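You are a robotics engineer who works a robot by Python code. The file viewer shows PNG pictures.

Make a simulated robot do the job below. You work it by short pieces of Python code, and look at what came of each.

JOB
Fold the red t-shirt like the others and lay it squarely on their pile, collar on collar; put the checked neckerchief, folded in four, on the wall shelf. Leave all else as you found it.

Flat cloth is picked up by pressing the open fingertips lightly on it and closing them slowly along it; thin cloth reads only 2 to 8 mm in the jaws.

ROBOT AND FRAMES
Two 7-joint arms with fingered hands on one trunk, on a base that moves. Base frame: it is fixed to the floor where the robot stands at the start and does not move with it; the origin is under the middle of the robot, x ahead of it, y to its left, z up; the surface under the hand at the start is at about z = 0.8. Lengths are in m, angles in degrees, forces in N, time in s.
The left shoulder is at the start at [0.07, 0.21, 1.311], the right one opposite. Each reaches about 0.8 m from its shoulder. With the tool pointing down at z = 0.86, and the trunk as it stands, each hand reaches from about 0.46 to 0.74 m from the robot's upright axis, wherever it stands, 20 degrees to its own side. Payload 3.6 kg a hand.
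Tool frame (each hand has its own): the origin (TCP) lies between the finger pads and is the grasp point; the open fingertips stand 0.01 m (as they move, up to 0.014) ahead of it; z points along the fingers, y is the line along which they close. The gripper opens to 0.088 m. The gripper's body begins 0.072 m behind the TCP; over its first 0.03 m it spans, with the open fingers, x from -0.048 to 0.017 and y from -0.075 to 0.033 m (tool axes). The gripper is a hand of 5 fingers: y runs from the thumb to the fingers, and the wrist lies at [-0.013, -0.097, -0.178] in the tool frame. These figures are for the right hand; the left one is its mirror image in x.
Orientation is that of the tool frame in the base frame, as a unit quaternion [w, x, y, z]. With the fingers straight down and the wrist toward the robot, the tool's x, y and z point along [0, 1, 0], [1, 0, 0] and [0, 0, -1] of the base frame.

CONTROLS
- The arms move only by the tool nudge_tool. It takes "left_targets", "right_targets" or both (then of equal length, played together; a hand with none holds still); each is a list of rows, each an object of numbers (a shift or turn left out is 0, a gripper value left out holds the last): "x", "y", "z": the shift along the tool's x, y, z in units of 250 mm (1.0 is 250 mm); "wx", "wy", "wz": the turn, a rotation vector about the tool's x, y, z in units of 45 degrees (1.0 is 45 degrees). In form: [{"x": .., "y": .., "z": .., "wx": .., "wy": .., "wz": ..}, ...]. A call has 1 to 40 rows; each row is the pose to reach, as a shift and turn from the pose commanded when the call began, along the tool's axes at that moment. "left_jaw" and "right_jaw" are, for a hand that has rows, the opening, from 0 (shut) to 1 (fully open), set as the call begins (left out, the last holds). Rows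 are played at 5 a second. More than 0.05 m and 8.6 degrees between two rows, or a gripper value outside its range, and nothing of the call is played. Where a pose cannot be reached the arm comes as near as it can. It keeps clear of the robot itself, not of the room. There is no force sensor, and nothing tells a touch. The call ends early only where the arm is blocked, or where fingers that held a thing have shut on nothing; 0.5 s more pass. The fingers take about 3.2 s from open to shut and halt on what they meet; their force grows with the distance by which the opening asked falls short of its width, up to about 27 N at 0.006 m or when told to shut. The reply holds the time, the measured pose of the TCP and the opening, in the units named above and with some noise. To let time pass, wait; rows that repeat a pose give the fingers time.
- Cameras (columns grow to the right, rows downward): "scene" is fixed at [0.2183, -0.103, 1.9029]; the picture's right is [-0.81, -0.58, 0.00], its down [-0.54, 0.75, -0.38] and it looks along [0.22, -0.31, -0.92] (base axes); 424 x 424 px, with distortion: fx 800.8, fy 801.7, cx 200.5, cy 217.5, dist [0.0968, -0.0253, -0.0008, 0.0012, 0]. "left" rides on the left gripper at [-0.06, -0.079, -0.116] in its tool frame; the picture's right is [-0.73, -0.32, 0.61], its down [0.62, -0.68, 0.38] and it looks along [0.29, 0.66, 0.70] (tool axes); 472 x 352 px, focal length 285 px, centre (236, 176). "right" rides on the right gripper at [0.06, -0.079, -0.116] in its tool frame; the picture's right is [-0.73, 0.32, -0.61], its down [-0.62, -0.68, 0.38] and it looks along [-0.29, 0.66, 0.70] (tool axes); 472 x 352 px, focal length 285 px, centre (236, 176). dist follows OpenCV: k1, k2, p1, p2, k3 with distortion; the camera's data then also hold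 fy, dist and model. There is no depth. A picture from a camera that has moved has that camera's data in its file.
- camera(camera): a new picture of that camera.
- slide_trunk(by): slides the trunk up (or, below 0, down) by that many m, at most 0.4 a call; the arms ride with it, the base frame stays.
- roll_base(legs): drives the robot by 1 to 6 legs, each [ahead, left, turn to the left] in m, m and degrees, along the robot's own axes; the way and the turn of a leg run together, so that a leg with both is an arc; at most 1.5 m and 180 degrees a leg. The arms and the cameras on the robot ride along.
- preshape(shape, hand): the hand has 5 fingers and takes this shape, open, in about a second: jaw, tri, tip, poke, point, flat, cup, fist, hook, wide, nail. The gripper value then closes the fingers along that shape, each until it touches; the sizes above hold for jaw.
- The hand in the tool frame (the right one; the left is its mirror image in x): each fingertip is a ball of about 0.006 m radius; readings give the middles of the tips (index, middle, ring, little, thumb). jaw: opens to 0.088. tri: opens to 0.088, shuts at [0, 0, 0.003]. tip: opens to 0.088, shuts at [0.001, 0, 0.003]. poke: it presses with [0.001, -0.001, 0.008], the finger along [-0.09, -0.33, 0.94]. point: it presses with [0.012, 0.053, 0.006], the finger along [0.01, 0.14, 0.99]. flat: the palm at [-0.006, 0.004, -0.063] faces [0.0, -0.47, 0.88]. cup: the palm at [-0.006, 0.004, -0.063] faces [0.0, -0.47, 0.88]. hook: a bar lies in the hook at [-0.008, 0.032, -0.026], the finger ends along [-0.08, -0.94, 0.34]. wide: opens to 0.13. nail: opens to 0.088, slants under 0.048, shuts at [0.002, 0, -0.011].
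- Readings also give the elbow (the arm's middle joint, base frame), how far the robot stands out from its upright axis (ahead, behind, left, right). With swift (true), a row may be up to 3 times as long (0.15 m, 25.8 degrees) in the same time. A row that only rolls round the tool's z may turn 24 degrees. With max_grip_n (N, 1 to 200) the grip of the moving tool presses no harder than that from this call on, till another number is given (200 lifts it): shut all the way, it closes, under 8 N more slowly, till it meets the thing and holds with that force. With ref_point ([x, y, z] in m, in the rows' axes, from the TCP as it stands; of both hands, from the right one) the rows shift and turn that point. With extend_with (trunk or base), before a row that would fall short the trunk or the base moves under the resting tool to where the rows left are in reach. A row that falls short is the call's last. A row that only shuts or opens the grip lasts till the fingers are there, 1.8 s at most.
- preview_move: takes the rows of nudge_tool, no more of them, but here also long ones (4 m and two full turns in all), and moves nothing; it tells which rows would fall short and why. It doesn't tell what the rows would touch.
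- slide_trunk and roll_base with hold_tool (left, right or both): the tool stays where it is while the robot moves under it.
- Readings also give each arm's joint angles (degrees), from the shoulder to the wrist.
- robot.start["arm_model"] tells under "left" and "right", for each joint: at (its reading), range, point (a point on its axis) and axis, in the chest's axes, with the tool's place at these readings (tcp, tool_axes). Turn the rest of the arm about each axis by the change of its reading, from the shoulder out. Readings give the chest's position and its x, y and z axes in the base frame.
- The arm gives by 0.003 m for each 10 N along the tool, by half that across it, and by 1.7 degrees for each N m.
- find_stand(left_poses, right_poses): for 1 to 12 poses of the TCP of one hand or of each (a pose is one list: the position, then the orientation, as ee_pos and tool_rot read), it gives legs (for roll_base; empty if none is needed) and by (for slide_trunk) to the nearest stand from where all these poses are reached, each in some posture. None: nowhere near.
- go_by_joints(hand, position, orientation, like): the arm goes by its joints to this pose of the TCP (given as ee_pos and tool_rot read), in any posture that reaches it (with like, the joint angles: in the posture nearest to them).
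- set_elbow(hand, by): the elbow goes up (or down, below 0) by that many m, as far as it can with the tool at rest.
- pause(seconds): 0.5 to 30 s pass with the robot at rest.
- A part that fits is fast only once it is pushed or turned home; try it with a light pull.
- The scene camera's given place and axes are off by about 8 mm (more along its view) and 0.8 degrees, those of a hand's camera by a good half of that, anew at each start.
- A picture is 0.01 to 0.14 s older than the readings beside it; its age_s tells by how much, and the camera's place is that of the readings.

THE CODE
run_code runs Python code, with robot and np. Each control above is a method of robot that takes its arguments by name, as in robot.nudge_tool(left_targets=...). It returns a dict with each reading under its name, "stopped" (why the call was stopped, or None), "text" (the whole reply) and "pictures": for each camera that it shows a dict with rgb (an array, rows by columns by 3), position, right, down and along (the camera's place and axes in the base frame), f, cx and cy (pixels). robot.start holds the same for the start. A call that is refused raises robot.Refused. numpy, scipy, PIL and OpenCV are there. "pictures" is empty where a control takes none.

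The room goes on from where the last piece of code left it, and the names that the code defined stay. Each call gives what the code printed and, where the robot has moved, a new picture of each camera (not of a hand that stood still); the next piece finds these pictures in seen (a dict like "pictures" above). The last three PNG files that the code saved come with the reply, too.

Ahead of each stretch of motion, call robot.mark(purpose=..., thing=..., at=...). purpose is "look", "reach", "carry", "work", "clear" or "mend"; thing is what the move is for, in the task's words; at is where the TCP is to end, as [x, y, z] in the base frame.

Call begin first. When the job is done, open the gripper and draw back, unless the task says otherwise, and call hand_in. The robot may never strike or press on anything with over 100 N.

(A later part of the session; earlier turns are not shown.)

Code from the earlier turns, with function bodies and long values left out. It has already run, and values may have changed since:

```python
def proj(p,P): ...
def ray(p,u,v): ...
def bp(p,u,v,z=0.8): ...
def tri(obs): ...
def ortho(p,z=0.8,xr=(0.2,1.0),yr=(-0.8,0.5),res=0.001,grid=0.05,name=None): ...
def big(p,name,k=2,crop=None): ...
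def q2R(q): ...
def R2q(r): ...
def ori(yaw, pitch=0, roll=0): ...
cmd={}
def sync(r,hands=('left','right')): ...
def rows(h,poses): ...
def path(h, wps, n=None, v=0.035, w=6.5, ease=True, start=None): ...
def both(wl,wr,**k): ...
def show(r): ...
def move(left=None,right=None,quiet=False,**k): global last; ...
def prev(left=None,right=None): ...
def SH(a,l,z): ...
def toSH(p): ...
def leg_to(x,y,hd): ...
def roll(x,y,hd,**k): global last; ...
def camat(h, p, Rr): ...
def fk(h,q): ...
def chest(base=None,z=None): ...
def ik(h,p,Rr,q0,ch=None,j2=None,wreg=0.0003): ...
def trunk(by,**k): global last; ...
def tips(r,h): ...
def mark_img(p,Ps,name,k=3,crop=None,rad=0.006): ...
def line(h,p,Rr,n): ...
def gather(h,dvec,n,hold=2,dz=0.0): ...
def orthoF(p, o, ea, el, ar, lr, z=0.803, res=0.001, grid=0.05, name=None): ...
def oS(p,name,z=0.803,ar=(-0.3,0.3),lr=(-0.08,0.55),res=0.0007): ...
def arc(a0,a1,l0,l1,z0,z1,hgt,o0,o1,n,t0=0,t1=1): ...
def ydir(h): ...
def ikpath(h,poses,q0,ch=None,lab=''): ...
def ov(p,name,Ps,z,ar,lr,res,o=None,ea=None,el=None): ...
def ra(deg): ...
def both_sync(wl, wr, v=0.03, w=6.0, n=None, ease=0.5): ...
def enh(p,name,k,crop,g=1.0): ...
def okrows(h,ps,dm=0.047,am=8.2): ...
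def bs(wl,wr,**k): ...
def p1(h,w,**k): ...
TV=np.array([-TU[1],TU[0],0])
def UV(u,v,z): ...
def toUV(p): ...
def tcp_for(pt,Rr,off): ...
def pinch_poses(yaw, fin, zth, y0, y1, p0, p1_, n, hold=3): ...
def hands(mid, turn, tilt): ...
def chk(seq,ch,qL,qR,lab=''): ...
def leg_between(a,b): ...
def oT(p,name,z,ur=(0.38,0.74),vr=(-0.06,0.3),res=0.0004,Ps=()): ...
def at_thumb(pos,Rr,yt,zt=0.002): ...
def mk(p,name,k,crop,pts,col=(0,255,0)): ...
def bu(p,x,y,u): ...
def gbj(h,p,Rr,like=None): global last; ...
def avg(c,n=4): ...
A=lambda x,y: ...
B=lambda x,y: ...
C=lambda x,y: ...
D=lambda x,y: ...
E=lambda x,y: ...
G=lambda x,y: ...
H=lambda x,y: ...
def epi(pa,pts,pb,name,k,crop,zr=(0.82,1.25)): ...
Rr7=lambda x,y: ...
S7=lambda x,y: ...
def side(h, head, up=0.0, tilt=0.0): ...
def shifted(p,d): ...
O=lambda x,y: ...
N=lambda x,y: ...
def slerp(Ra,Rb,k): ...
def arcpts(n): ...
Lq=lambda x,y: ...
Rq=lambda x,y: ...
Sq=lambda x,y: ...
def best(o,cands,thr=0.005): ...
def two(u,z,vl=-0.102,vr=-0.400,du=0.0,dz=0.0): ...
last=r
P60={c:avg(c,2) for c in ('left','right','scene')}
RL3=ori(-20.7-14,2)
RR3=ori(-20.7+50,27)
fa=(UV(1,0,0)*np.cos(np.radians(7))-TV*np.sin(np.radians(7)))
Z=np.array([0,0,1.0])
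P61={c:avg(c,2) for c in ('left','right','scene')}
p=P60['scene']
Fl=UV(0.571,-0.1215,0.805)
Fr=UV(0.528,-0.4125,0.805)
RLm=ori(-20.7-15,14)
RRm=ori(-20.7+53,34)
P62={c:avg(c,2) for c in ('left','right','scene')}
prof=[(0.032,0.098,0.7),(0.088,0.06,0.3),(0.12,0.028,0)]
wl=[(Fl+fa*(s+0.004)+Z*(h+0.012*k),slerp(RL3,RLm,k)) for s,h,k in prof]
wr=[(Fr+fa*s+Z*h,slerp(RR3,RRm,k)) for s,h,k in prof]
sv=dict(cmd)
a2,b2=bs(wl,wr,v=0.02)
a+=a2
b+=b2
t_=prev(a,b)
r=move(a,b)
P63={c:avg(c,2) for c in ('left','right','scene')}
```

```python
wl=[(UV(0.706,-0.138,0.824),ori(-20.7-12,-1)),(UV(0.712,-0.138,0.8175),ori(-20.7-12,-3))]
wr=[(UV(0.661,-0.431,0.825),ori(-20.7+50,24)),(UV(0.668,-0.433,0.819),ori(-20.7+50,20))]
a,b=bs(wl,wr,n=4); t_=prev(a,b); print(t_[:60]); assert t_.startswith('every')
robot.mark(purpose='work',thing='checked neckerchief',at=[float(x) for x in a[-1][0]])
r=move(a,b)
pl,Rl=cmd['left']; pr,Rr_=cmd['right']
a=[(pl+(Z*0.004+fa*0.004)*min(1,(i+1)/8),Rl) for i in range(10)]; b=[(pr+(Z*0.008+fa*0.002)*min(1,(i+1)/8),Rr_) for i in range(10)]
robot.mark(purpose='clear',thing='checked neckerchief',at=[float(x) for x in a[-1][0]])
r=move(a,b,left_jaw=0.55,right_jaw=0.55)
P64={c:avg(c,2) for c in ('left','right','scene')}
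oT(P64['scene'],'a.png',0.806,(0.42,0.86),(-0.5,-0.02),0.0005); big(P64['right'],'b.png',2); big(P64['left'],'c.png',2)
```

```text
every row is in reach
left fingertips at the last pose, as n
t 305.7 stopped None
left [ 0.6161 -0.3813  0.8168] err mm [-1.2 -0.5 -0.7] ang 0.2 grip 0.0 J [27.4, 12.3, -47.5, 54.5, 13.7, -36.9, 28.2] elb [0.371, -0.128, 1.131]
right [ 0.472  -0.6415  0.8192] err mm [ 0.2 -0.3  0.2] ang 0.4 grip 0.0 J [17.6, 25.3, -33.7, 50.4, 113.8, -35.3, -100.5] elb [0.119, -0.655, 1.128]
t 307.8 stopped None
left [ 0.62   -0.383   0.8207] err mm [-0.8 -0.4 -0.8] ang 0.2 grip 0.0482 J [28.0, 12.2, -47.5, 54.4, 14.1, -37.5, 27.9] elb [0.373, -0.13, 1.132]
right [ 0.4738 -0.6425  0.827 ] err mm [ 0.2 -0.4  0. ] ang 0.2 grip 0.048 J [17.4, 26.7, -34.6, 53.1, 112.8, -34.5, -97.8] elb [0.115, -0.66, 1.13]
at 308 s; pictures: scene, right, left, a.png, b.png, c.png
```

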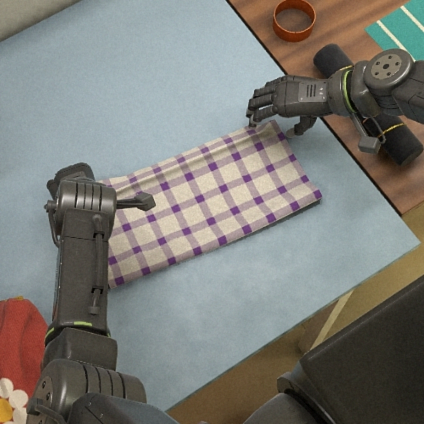

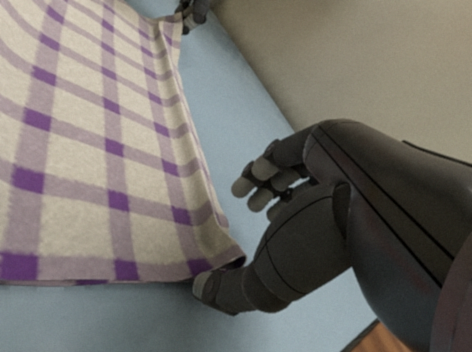

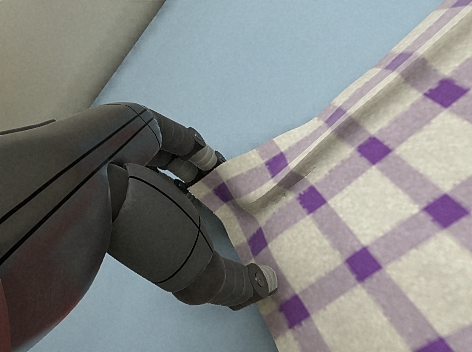

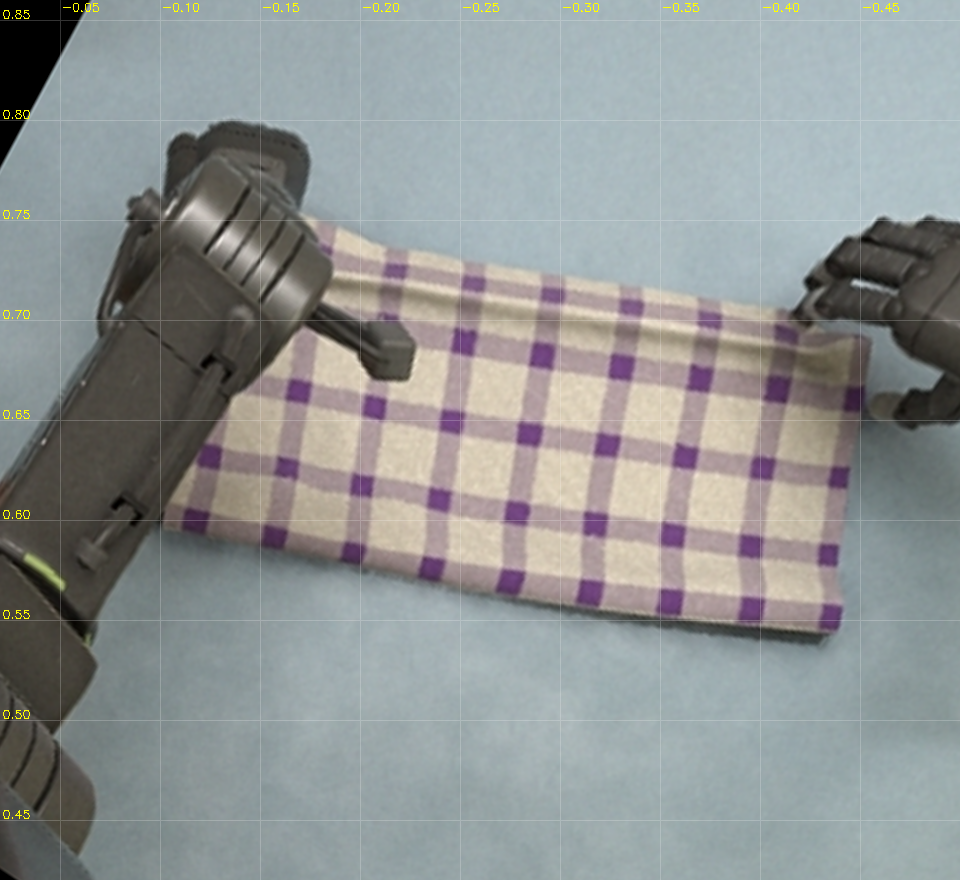

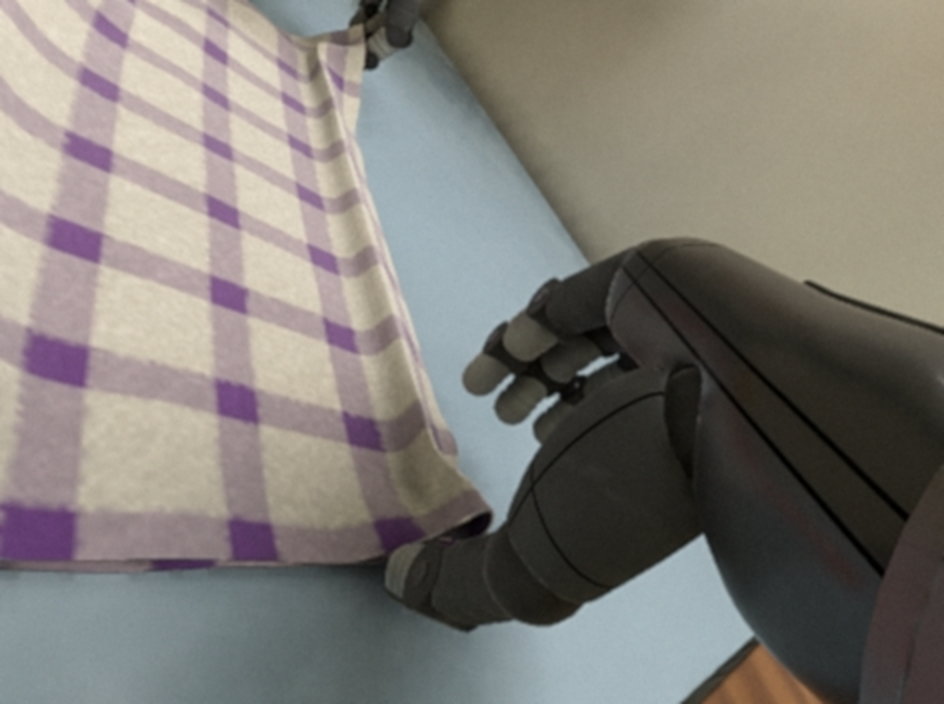

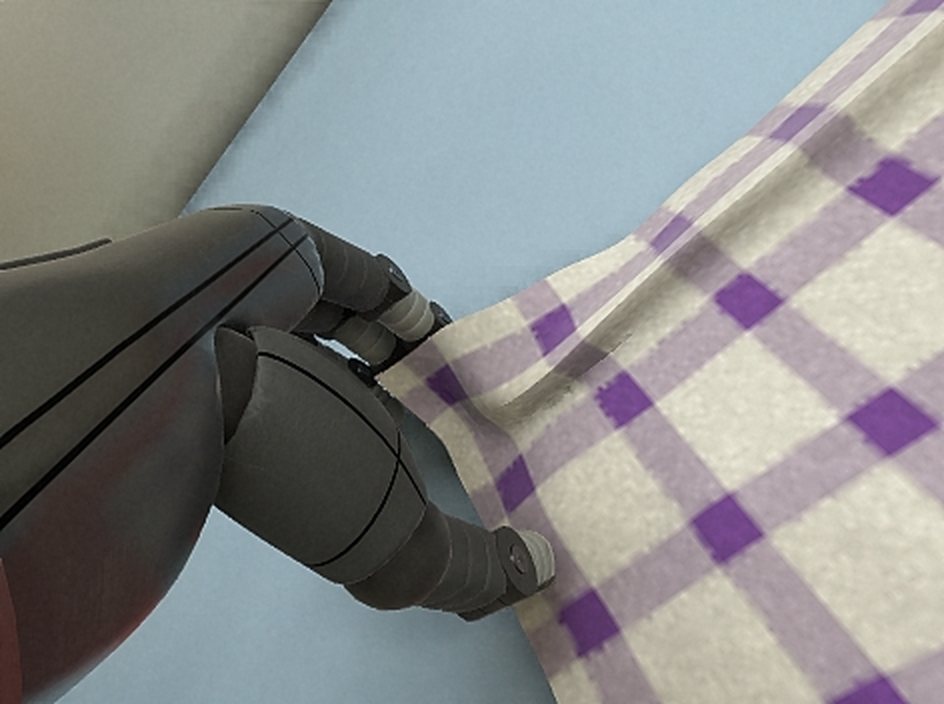

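```python
GL=UV(0.580,-0.2695,0.809); GR=UV(0.690,-0.287,0.809)
RGL=ori(-20.7-99,1); RGR=ori(-20.7+81,1)
pl,Rl=cmd['left']; pr,Rr_=cmd['right']
wl=[(pl+Z*0.035+fa*0.012,Rl),(UV(0.67,-0.18,0.92),slerp(Rl,RGL,0.45)),(GL+Z*0.135,RGL)]
wr=[(pr+Z*0.03+fa*0.004-TV*0.004,Rr_),(UV(0.68,-0.39,0.91),slerp(Rr_,RGR,0.45)),(GR+Z*0.135,RGR)]
a,b=bs(wl,wr,w=7.5); t_=prev(a,b); print(len(a),t_[:300])
ikpath('left',a[3::4]+a[-1:],np.array(last['left_joint angles'])); ikpath('right',b[3::4]+b[-1:],np.array(last['right_joint angles']))
ch=chest(); ch2=(ch[0]-Z*0.085,ch[1])
ikpath('left',[(GL,RGL),(GL+Z*0.19+TV*0.1,RGL),(GL-TV*0.08+Z*0.01,RGL)],np.array([40,35,-50,80,90,-50,-50.]),ch2)
ikpath('right',[(GR,RGR),(GR+Z*0.19+TV*0.1,RGR),(GR-TV*0.08+Z*0.01,RGR)],np.array([40,35,-50,80,90,-50,-50.]),ch2)
```

```text
23 every row is in reach
left fingertips at the last pose, as now bent (base frame): [[0.427, -0.48, 0.942], [0.439, -0.487, 0.942], [0.451, -0.494, 0.945], [0.462, -0.502, 0.955], [0.462, -0.43, 0.942]]
right fingertips at the last pose, as now bent (base frame): [[0.555, -0.484, 0.942], [0.567, -0.49
 left [ 29.  14. -47.  61.  16. -44.  28.] 0.0 elbow(chest) [ 0.23  0.27 -0.25] u 0.40 v 0.02 z 1.14
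 left [ 30.  20. -50.  73.  26. -48.  17.] 0.0 elbow(chest) [ 0.23  0.3  -0.25] u 0.40 v 0.06 z 1.14
 left [ 32.  27. -56.  83.  50. -48. -14.] 0.0 elbow(chest) [ 0.23  0.33 -0.23] u 0.40 v 0.09 z 1.16
 left [ 34.  26. -60.  86.  64. -53. -36.] 0.0 elbow(chest) [ 0.24  0.32 -0.23] u 0.41 v 0.08 z 1.16
 left [ 36.  23. -63.  85.  69. -58. -48.] 0.0 elbow(chest) [ 0.25  0.31 -0.23] u 0.42 v 0.07 z 1.16
 left [ 37.  21. -65.  85.  71. -60. -53.] 0.0 elbow(chest) [ 0.26  0.3  -0.23] u 0.42 v 0.05 z 1.16
 right [ 18.  32. -38.  62. 110. -33. -88.] 0.0 elbow(chest) [ 0.17 -0.36 -0.25] u 0.34 v -0.60 z 1.14
 right [ 21.  36. -44.  69. 102. -33. -76.] 0.0 elbow(chest) [ 0.18 -0.37 -0.23] u 0.35 v -0.61 z 1.16
 right [ 30.  36. -52.  73.  91. -40. -64.] 0.0 elbow(chest) [ 0.22 -0.37 -0.22] u 0.39 v -0.61 z 1.17
 right [ 38.  31. -58.  72.  84. -47. -58.] 0.0 elbow(chest) [ 0.25 -0.34 -0.21] u 0.42 v -0.59 z 1.18
 right [ 42.  25. -61.  69.  81. -52. -56.] 0.0 elbow(chest) [ 0.27 -0.32 -0.2 ] u 0.44 v -0.56 z 1.19
 right [ 44.  22. -62.  67.  80. -54. -56.] 0.0 elbow(chest) [ 0.28 -0.3  -0.2 ] u 0.45 v -0.54 z 1.19
 left [ 37.  18. -70.  74.  75. -54. -61.] 0.0 elbow(chest) [ 0.26  0.28 -0.23] u 0.42 v 0.04 z 1.07
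 left [ 47.  42. -60. 109.  87. -70. -46.] 0.0 elbow(chest) [ 0.26  0.4  -0.16] u 0.42 v 0.16 z 1.15
 left [ 40.   6. -73.  66.  72. -52. -55.] 0.0 elbow(chest) [ 0.27  0.22 -0.23] u 0.44 v -0.02 z 1.08
 right [ 42.  17. -61.  54.  82. -51. -66.] 0.0 elbow(chest) [ 0.28 -0.27 -0.21] u 0.45 v -0.51 z 1.09
 right [ 56.  15. -62.  79.  72. -66. -31.] 0.0 elbow(chest) [ 0.33 -0.26 -0.16] u 0.50 v -0.50 z 1.15
 right [ 39.  25. -54.  59.  85. -57. -73.] 0.0 elbow(chest) [ 0.26 -0.32 -0.21] u 0.43 v -0.56 z 1.09
at 308 s; pictures: scene
```

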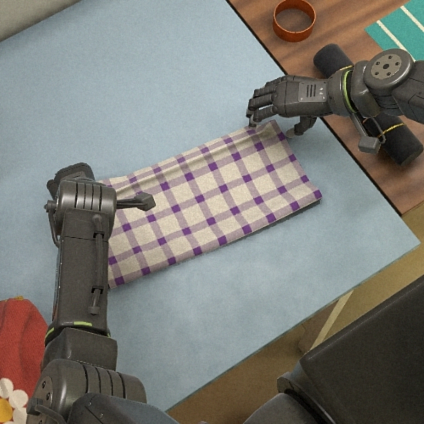

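```python
assert t_.startswith('every')
robot.mark(purpose='reach',thing='checked neckerchief',at=[float(x) for x in GL])
r=move(a[:9],b[:9])
P65={c:avg(c,2) for c in ('left','right','scene')}
oT(P65['scene'],'a.png',0.806,(0.42,0.86),(-0.5,-0.02),0.0005); big(P65['right'],'b.png',2); big(P65['left'],'c.png',2)
a_rest,b_rest=a[9:],b[9:]
```

```text
t 310.3 stopped None
left [ 0.5972 -0.3973  0.9018] err mm [-1.1  0.5 -0.9] ang 0.2 grip 0.048 J [30.0, 23.4, -52.9, 77.3, 32.3, -46.7, 10.5] elb [0.394, -0.077, 1.15]
right [ 0.4877 -0.6282  0.8939] err mm [ 0.2 -0.4 -0.1] ang 0.3 grip 0.048 J [24.6, 37.7, -49.4, 71.3, 101.1, -31.8, -72.2] elb [0.114, -0.71, 1.168]
at 310 s; pictures: scene, right, left, a.png, b.png, c.png
```

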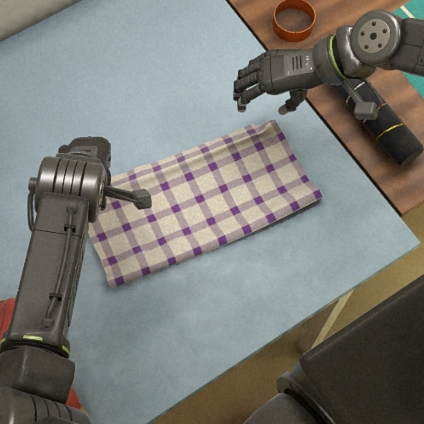

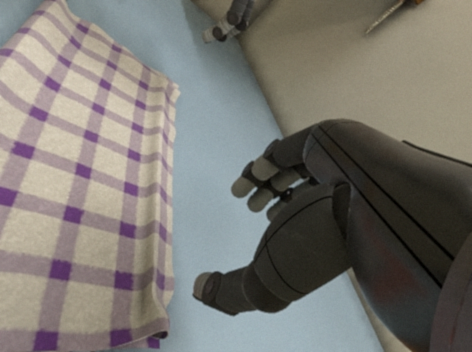

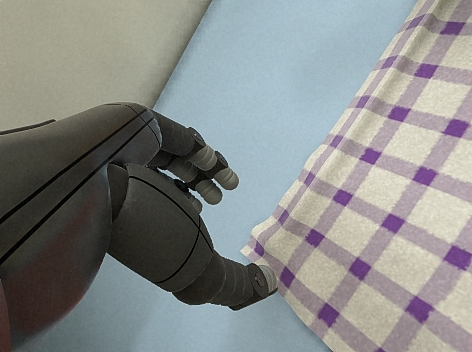

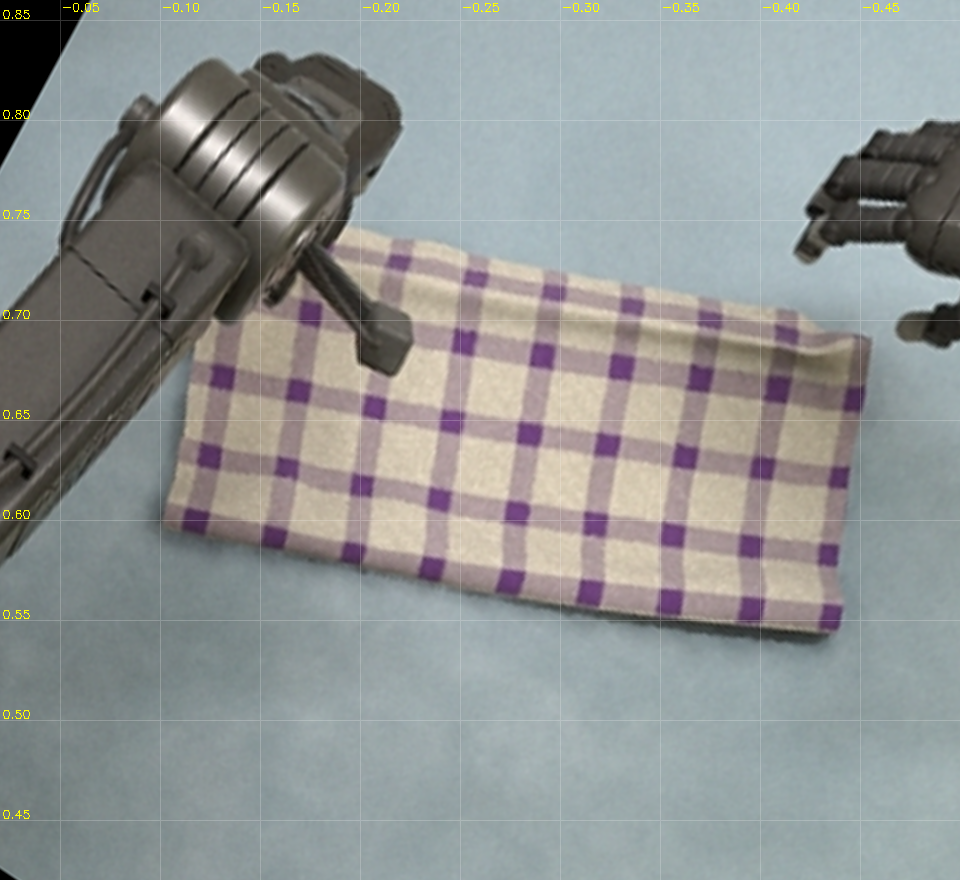

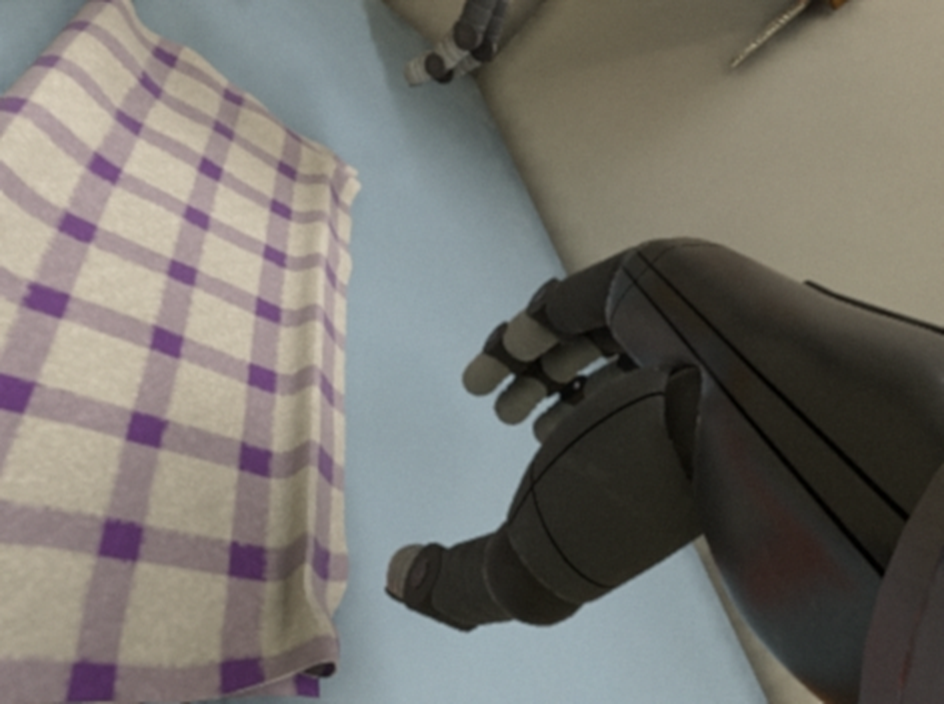

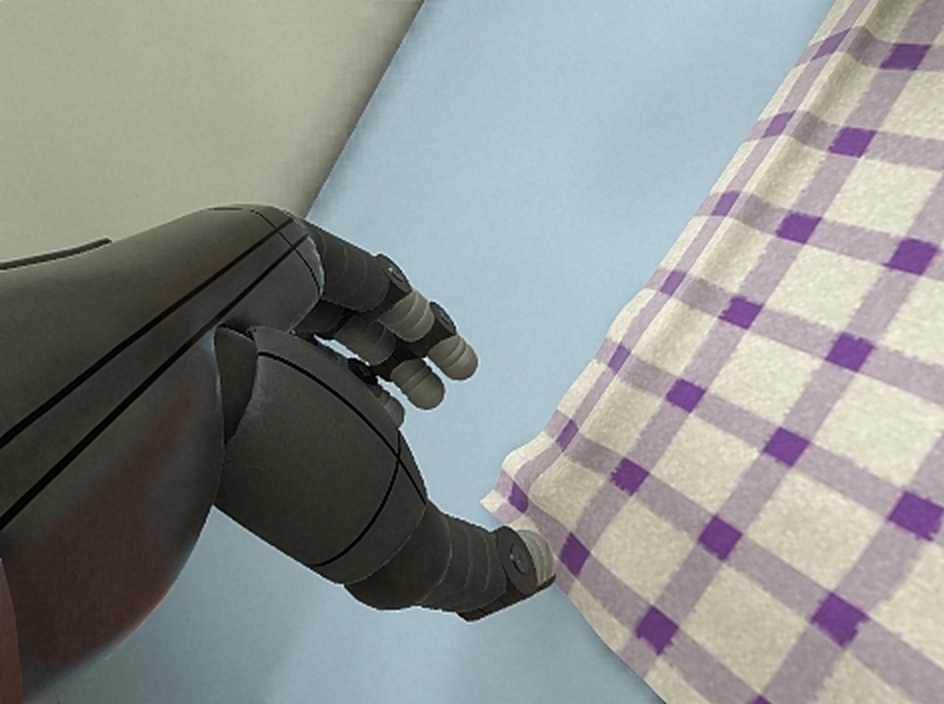

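```python
r=move(a_rest,b_rest,left_jaw=0.4,right_jaw=0.4)
r=trunk(-0.085)
P66={c:avg(c,2) for c in ('left','right')}
def tipsat(h,p,Rr,w=0.0235):
    s=1 if h=='right' else -1
    return [p+Rr.apply(t) for t in ([0.005*s,w,0.003],[-0.009*s,w,0.003],[-0.023*s,w,0],[0,-w,0.002])]
mk(P66['left'],'a.png',3,(130,80,472,352),tipsat('left',GL,RGL)); mk(P66['right'],'b.png',3,(0,80,342,352),tipsat('right',GR,RGR))
```

```text
t 313.7 stopped None
left [ 0.4471 -0.4566  0.9441] err mm [-0.2  0.5  0.1] ang 0.2 grip 0.0346 J [39.3, 22.2, -68.6, 85.7, 73.4, -57.9, -51.9] elb [0.422, -0.098, 1.17]
right [ 0.5444 -0.5127  0.9439] err mm [ 0.4 -0.3 -0.1] ang 0.2 grip 0.0344 J [46.7, 23.3, -66.9, 67.7, 83.1, -51.9, -54.5] elb [0.23, -0.6759, 1.199]
chest [0.0718, -0.2872, 1.3068]
t 315.1 stopped None
left [ 0.4469 -0.457   0.8594] err mm [0. 0. 0.] ang 0.0 grip 0.0346 J [39.6, 22.3, -69.1, 85.7, 73.6, -57.5, -51.7] elb [0.423, -0.098, 1.087]
right [ 0.5446 -0.5125  0.8594] err mm [0. 0. 0.] ang 0.0 grip 0.0344 J [47.3, 23.5, -68.0, 67.8, 83.8, -51.2, -54.3] elb [0.231, -0.677, 1.117]
at 315 s; pictures: scene, right, left, a.png, b.png
```

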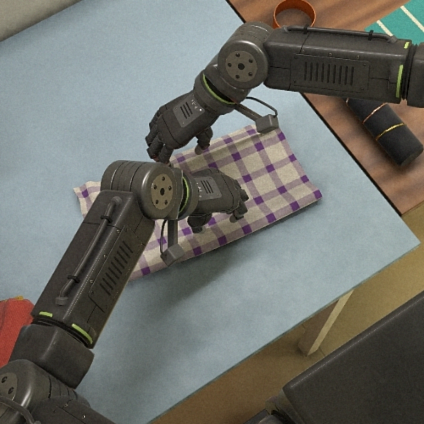

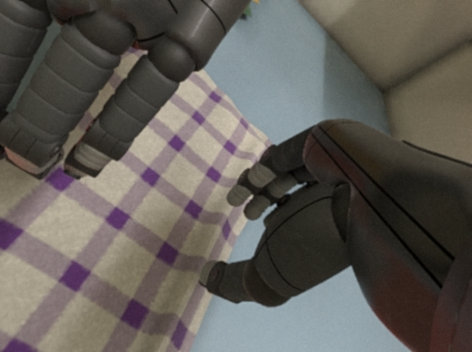

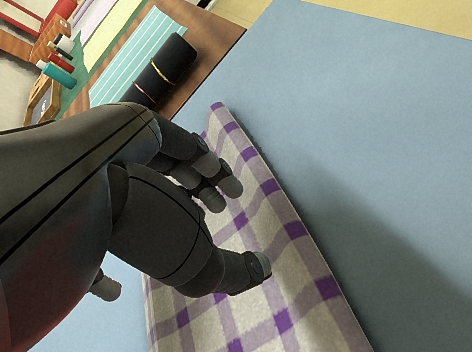

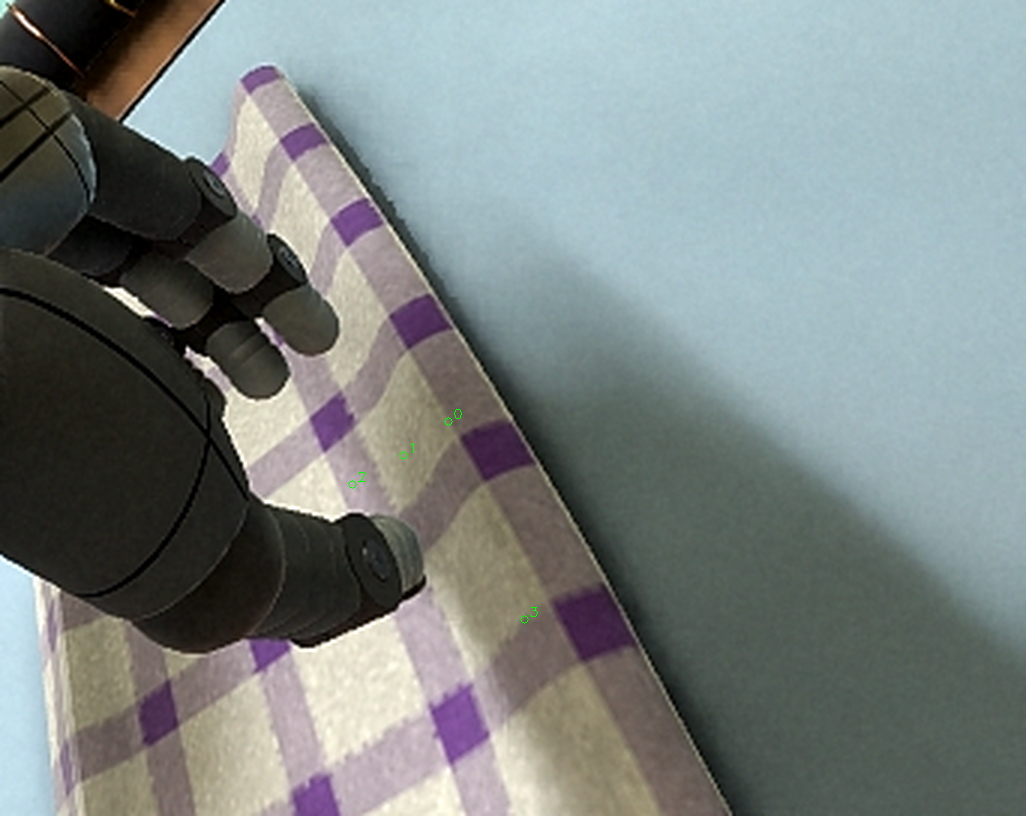

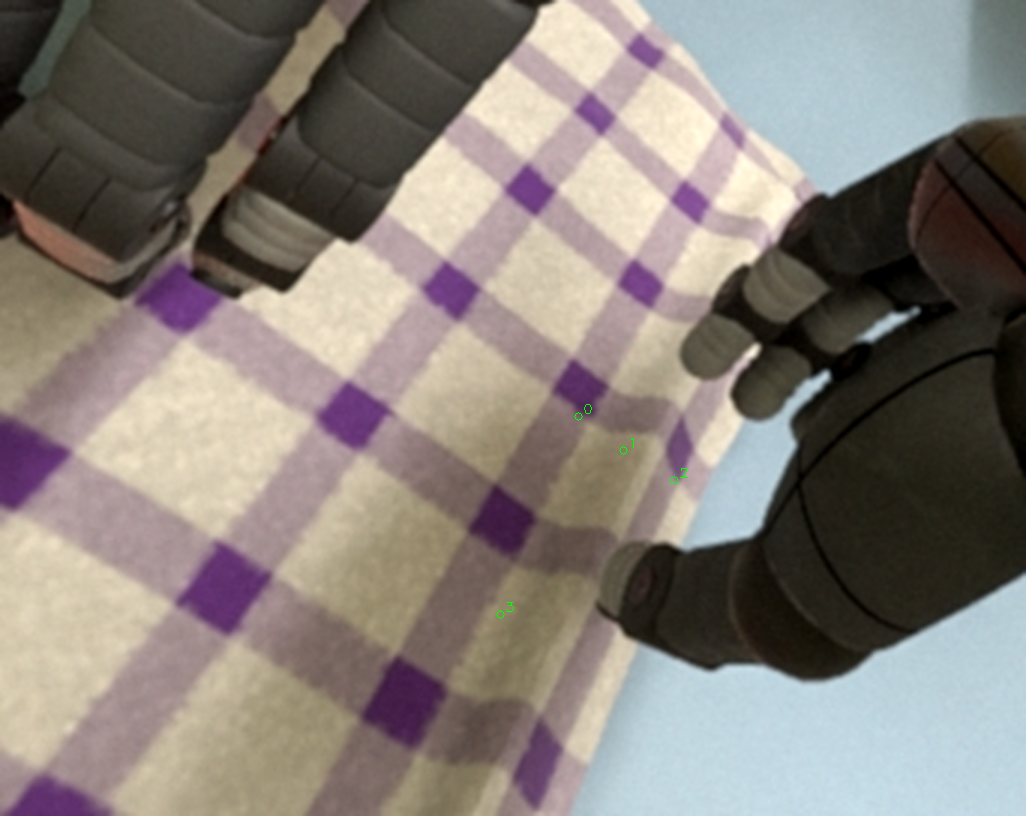

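```python
import inspect
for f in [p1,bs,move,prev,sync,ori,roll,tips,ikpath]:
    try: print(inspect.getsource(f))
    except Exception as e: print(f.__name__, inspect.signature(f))
print(cmd)
print({k:v for k,v in last.items() if k not in('pictures','text')})
S=avg('scene',3)
enh(S,'s.png',2,None)
```

```text
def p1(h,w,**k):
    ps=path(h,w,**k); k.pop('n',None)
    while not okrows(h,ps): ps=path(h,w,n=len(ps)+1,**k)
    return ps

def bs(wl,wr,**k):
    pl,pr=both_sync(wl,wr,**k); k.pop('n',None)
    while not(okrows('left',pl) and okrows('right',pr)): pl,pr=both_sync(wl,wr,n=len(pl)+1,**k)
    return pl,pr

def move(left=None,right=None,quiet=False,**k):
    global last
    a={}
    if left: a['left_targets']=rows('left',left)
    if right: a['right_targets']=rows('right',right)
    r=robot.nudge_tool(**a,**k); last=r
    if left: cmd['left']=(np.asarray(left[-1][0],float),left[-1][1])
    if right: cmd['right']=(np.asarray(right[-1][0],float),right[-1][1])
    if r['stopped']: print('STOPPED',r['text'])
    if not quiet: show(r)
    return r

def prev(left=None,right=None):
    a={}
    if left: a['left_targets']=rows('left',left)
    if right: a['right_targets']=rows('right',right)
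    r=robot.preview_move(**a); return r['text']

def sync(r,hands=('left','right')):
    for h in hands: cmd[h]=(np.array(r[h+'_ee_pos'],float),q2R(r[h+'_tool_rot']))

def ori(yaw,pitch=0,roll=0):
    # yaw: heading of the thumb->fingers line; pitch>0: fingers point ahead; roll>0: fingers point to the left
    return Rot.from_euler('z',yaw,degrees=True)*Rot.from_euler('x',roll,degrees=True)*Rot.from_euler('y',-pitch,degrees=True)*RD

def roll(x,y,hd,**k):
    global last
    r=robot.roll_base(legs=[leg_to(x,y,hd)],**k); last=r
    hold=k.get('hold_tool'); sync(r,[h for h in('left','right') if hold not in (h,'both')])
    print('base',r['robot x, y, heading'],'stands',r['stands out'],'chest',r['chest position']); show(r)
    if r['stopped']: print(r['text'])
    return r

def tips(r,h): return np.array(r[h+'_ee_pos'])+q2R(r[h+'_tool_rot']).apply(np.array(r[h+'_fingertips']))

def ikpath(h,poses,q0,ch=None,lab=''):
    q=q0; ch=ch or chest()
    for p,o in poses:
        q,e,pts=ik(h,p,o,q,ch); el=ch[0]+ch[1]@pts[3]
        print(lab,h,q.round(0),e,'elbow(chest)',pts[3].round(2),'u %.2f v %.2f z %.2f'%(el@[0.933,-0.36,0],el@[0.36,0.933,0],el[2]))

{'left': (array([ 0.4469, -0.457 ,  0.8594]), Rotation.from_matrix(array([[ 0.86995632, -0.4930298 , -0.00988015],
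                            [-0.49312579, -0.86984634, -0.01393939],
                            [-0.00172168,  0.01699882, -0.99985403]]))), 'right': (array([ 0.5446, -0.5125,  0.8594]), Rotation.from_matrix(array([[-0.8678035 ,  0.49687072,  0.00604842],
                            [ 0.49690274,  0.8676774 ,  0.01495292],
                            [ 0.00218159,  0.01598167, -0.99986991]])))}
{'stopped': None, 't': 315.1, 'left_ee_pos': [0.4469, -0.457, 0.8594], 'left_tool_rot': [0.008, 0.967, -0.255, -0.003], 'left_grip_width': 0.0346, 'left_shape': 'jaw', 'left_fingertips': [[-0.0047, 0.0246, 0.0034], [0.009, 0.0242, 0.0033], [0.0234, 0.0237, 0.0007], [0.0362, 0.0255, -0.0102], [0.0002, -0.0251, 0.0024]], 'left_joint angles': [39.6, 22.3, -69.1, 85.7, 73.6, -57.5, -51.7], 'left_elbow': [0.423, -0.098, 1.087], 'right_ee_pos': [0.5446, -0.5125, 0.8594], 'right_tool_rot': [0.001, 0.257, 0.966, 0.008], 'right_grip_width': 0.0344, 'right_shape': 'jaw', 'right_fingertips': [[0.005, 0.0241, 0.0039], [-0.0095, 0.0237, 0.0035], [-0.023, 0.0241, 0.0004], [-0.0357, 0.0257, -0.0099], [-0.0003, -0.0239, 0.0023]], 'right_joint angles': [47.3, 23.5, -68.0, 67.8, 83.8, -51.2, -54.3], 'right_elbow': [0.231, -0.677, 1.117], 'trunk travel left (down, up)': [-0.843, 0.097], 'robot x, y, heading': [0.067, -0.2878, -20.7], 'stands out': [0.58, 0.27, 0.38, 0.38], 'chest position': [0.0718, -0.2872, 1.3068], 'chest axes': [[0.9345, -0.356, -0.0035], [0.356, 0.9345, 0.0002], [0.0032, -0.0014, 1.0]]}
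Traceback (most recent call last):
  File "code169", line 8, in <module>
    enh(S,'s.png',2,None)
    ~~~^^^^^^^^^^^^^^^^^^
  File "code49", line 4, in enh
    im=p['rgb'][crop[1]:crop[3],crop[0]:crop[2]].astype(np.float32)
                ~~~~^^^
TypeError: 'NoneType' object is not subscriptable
at 315 s; pictures: none, as the robot has not moved
```

```python
S=avg('scene',3); Lp=avg('left',3); Rp=avg('right',3)
enh(S,'s.png',2,(0,0,424,424)); enh(Lp,'l.png',2,(0,0,472,352)); enh(Rp,'r.png',2,(0,0,472,352))
```

```text
at 315 s; pictures: s.png, l.png, r.png
```

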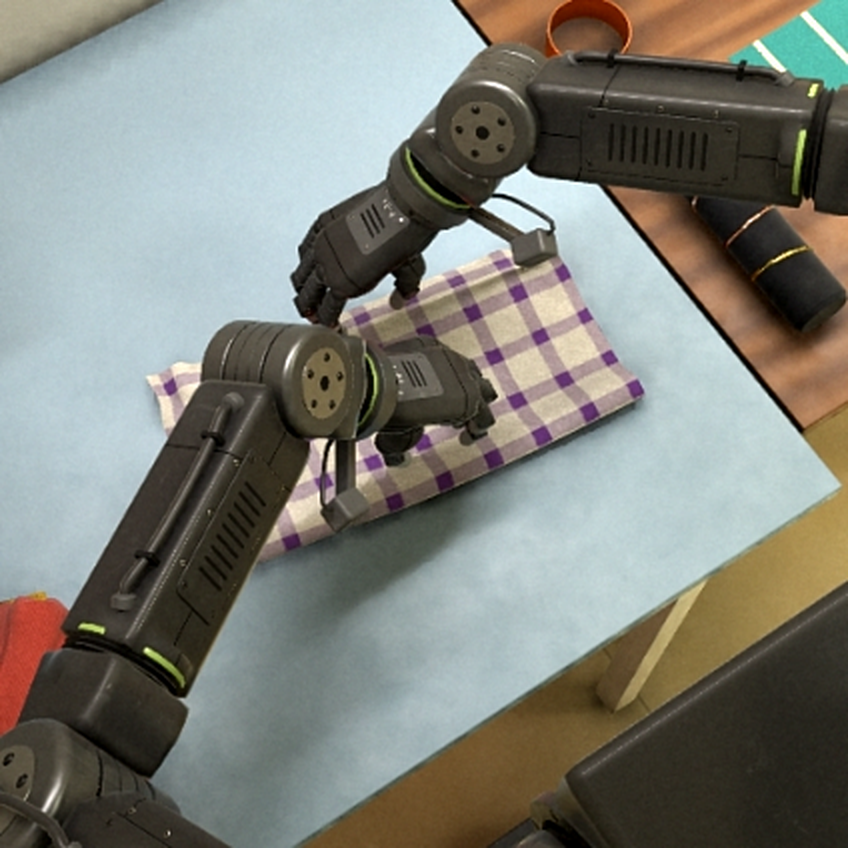

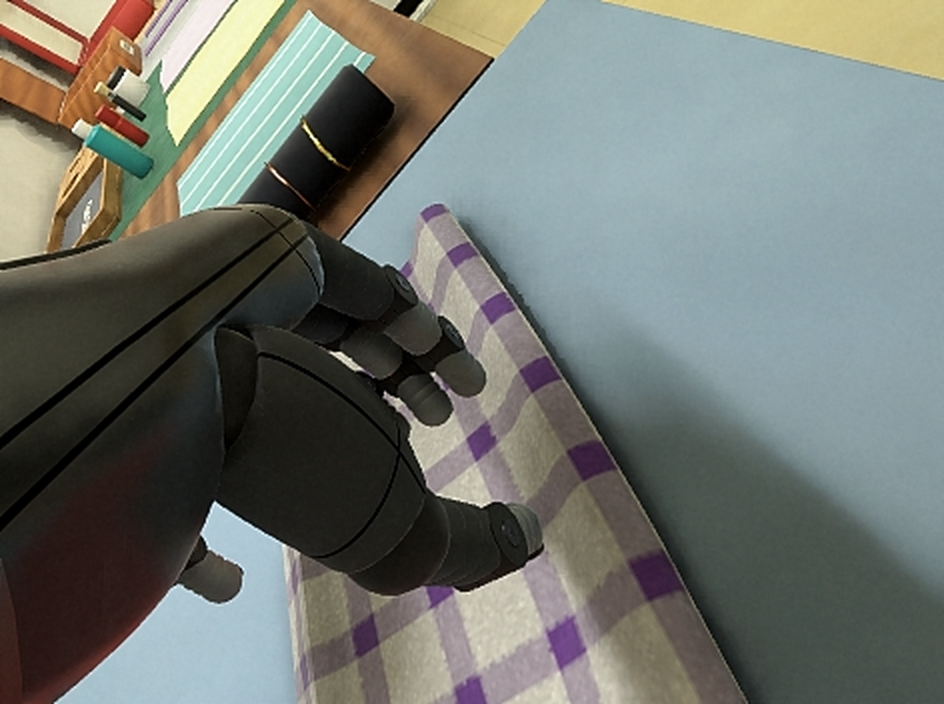

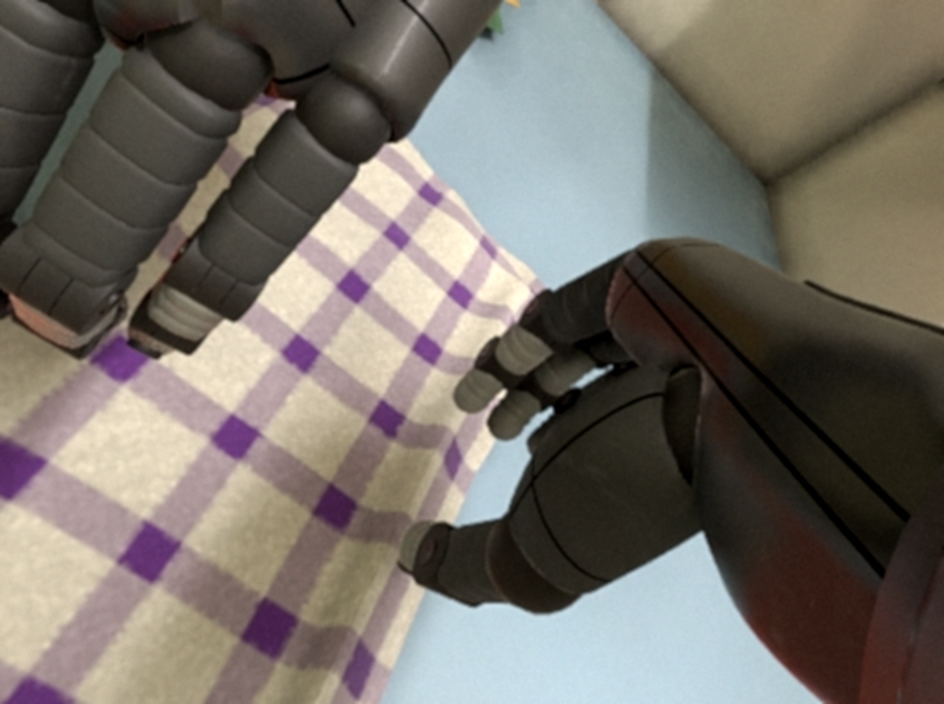

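```python
robot.mark(purpose='reach',thing='checked neckerchief',at=[float(x) for x in GL])
pl,pr=bs([(GL,RGL)],[(GR,RGR)],v=0.018)
print(len(pl))
r=move(pl,pr)
dl=ydir('left')*0.0035; dr=ydir('right')*0.0035
ks=[0.2,0.45,0.7,0.9,1,1,1,1,1]
pl=[(GL+dl*k,RGL) for k in ks]; pr=[(GR+dr*k,RGR) for k in ks]
r=move(pl,pr,left_jaw=0,right_jaw=0)
print(r['left_grip_width'],r['right_grip_width'])
print([toUV(t).round(4) for t in tips(r,'left')]); print([toUV(t).round(4) for t in tips(r,'right')])
```

```text
4
t 316.5 stopped None
left [ 0.4467 -0.4569  0.8106] err mm [-0.6  0.2  1.6] ang 0.6 grip 0.0352 J [36.7, 18.6, -69.5, 75.1, 75.4, -53.4, -61.4] elb [0.408, -0.113, 1.074]
right [ 0.5431 -0.512   0.8105] err mm [-0.9  0.4  1.5] ang 0.1 grip 0.0348 J [44.1, 17.9, -66.5, 55.3, 86.3, -48.6, -65.0] elb [0.237, -0.649, 1.1]
t 320.0 stopped None
left [ 0.4454 -0.4596  0.811 ] err mm [-0.2  0.6  2. ] ang 0.6 grip 0.0 J [36.7, 18.3, -69.5, 75.0, 75.1, -53.4, -61.0] elb [0.408, -0.115, 1.073]
right [ 0.5456 -0.5091  0.8112] err mm [-0.1  0.2  2.2] ang 0.3 grip 0.0 J [44.2, 17.4, -66.4, 54.9, 86.3, -48.4, -65.2] elb [0.238, -0.646, 1.1]
0.0 0.0
[array([ 0.5739, -0.2716,  0.8081]), array([ 0.5885, -0.2729,  0.8078]), array([ 0.602 , -0.2761,  0.8109]), array([ 0.614 , -0.2776,  0.8213]), array([ 0.5808, -0.2621,  0.808 ])]
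[array([ 0.6858, -0.2803,  0.8082]), array([ 0.6974, -0.2819,  0.8085]), array([ 0.7139, -0.2886,  0.8103]), array([ 0.7253, -0.2888,  0.8211]), array([ 0.688 , -0.2925,  0.8085])]
at 320 s; pictures: scene, right, left
```

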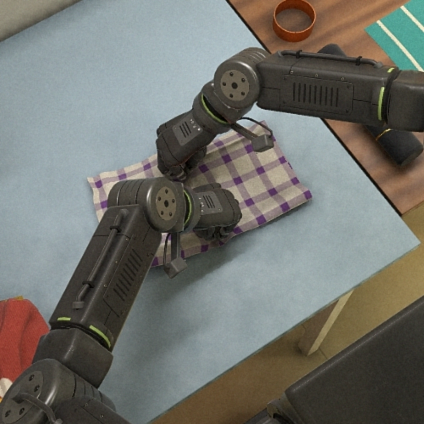

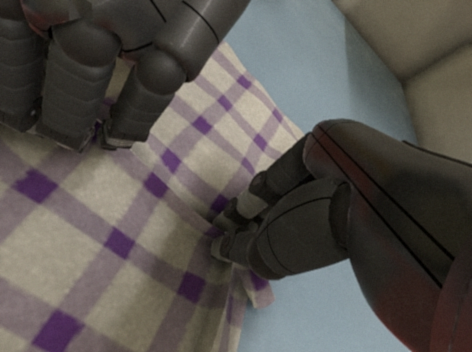

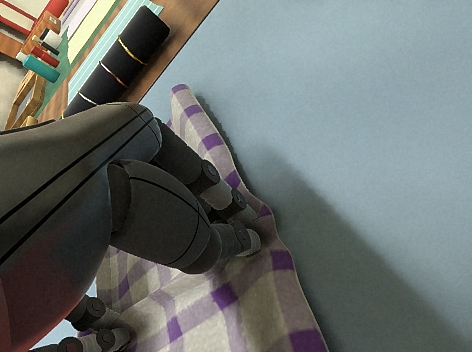

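```python
PL0=cmd['left'][0].copy(); PR0=cmd['right'][0].copy()
d=Z*0.06+TV*0.01
robot.mark(purpose='work',thing='checked neckerchief',at=[float(x) for x in PL0+Z*0.19+TV*0.09])
pl,pr=bs([(PL0+d,RGL)],[(PR0+d,RGR)],v=0.016)
r=move(pl,pr)
S=avg('scene',3); Lp=avg('left',3); Rp=avg('right',3)
enh(S,'s.png',3,(60,80,360,320)); enh(Lp,'l.png',2,(0,0,472,352)); enh(Rp,'r.png',2,(0,0,472,352))
```

```text
t 321.6 stopped None
left [ 0.4491 -0.4502  0.869 ] err mm [0.  0.6 0. ] ang 0.6 grip 0.0 J [39.4, 23.7, -68.0, 87.8, 74.0, -58.7, -52.1] elb [0.424, -0.09, 1.089]
right [ 0.5492 -0.4995  0.8686] err mm [-0.1  0.5 -0.4] ang 0.1 grip 0.0 J [47.3, 22.3, -67.0, 68.8, 81.6, -52.0, -51.8] elb [0.235, -0.672, 1.116]
at 322 s; pictures: scene, right, left, s.png, l.png, r.png
```

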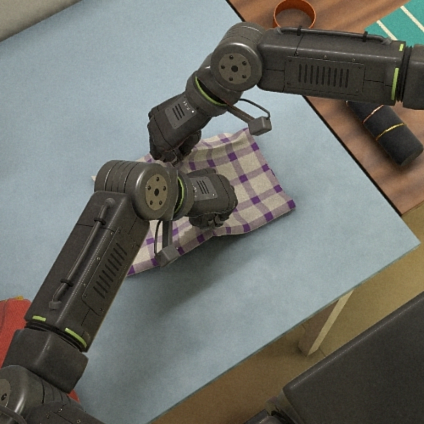

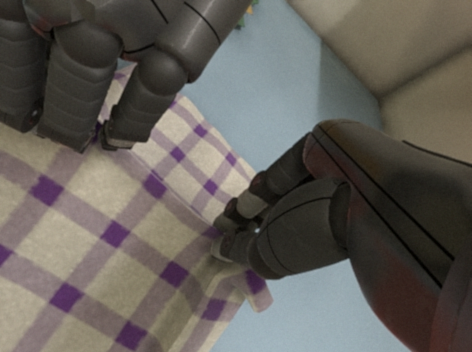

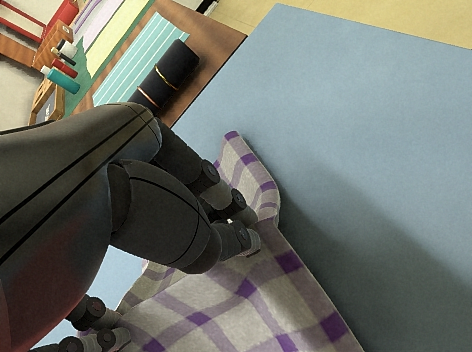

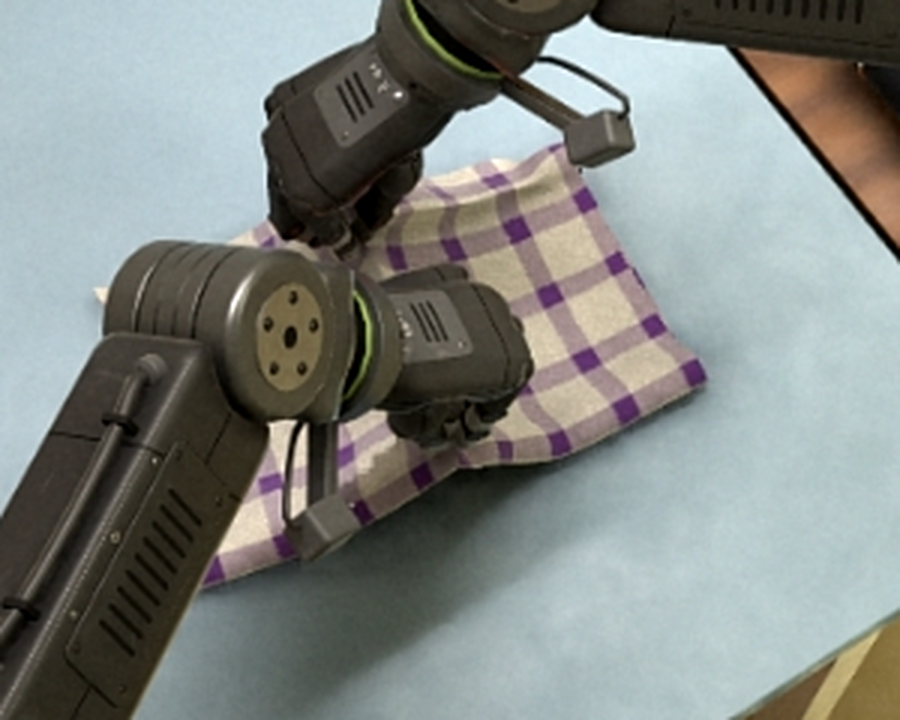

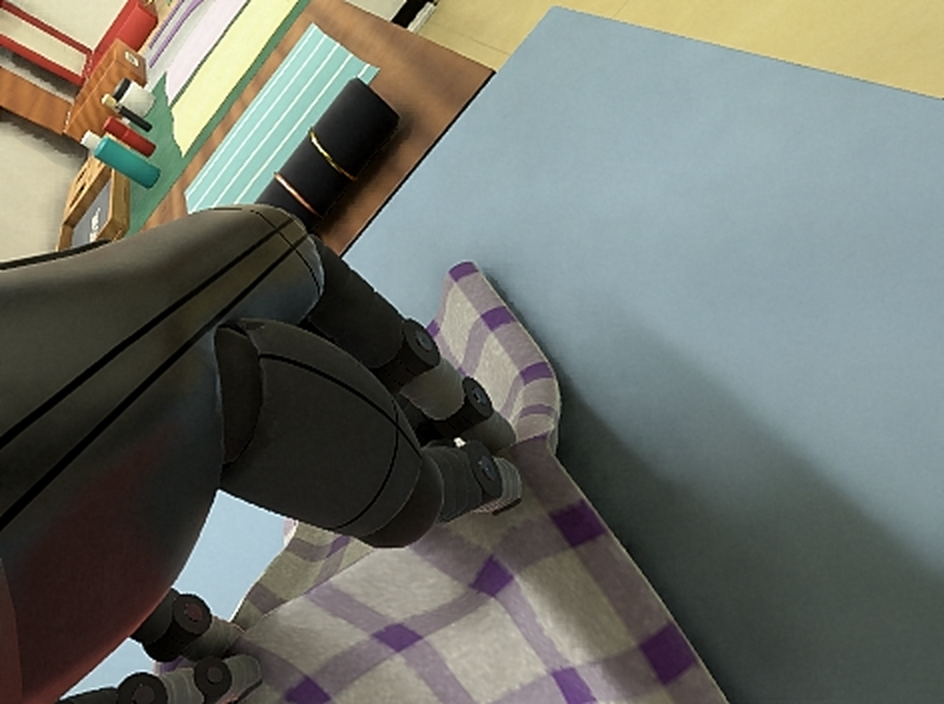

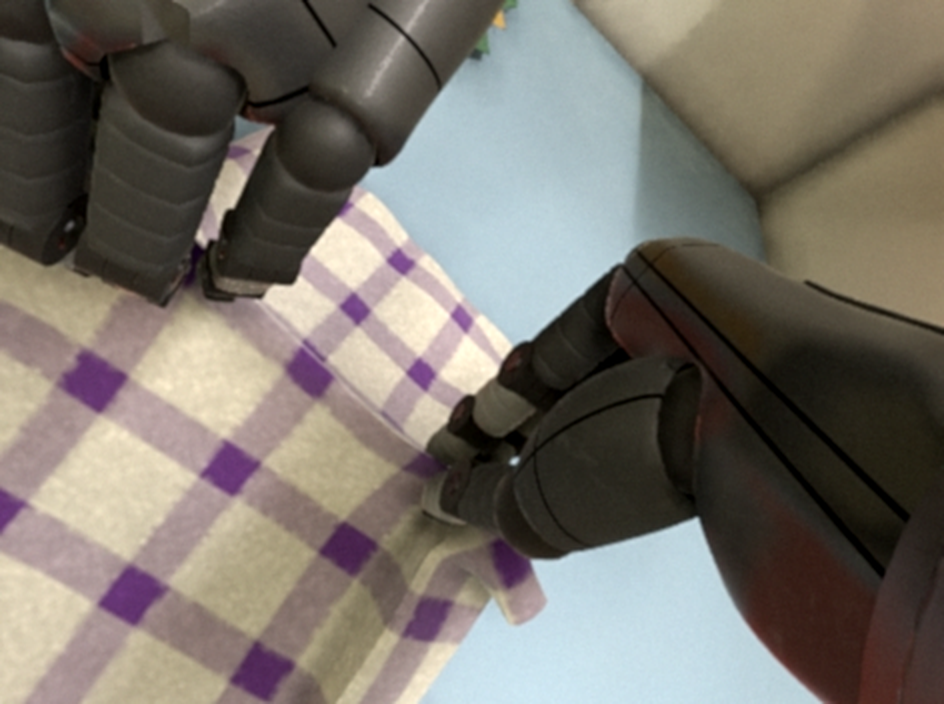

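```python
d1=Z*0.13+TV*0.05; d2=Z*0.19+TV*0.09
pl,pr=bs([(PL0+d1,RGL),(PL0+d2,RGL)],[(PR0+d1,RGR),(PR0+d2,RGR)],v=0.018)
print(len(pl),prev(pl,pr)[:300])
ikpath('left',[pl[len(pl)//2],pl[-1]],np.array(last['left_joint angles']))
ikpath('right',[pr[len(pr)//2],pr[-1]],np.array(last['right_joint angles']))
```

```text
11 every row is in reach
left fingertips at the last pose, as now bent (base frame): [[0.473, -0.373, 0.996], [0.486, -0.379, 0.996], [0.498, -0.386, 0.999], [0.508, -0.393, 1.009], [0.482, -0.367, 0.995]]
right fingertips at the last pose, as now bent (base frame): [[0.573, -0.421, 0.996], [0.584, -0.
 left [ 44.  33. -64. 101.  79. -66. -46.] 0.0 elbow(chest) [ 0.27  0.36 -0.19] u 0.43 v 0.12 z 1.12
 left [ 47.  40. -60. 108.  85. -71. -44.] 0.0 elbow(chest) [ 0.26  0.39 -0.16] u 0.43 v 0.15 z 1.14
 right [ 54.  21. -67.  77.  78. -58. -38.] 0.0 elbow(chest) [ 0.31 -0.29 -0.17] u 0.48 v -0.53 z 1.14
 right [ 59.  17. -67.  80.  77. -62. -30.] 0.0 elbow(chest) [ 0.33 -0.27 -0.14] u 0.50 v -0.51 z 1.16
at 322 s; pictures: scene
```

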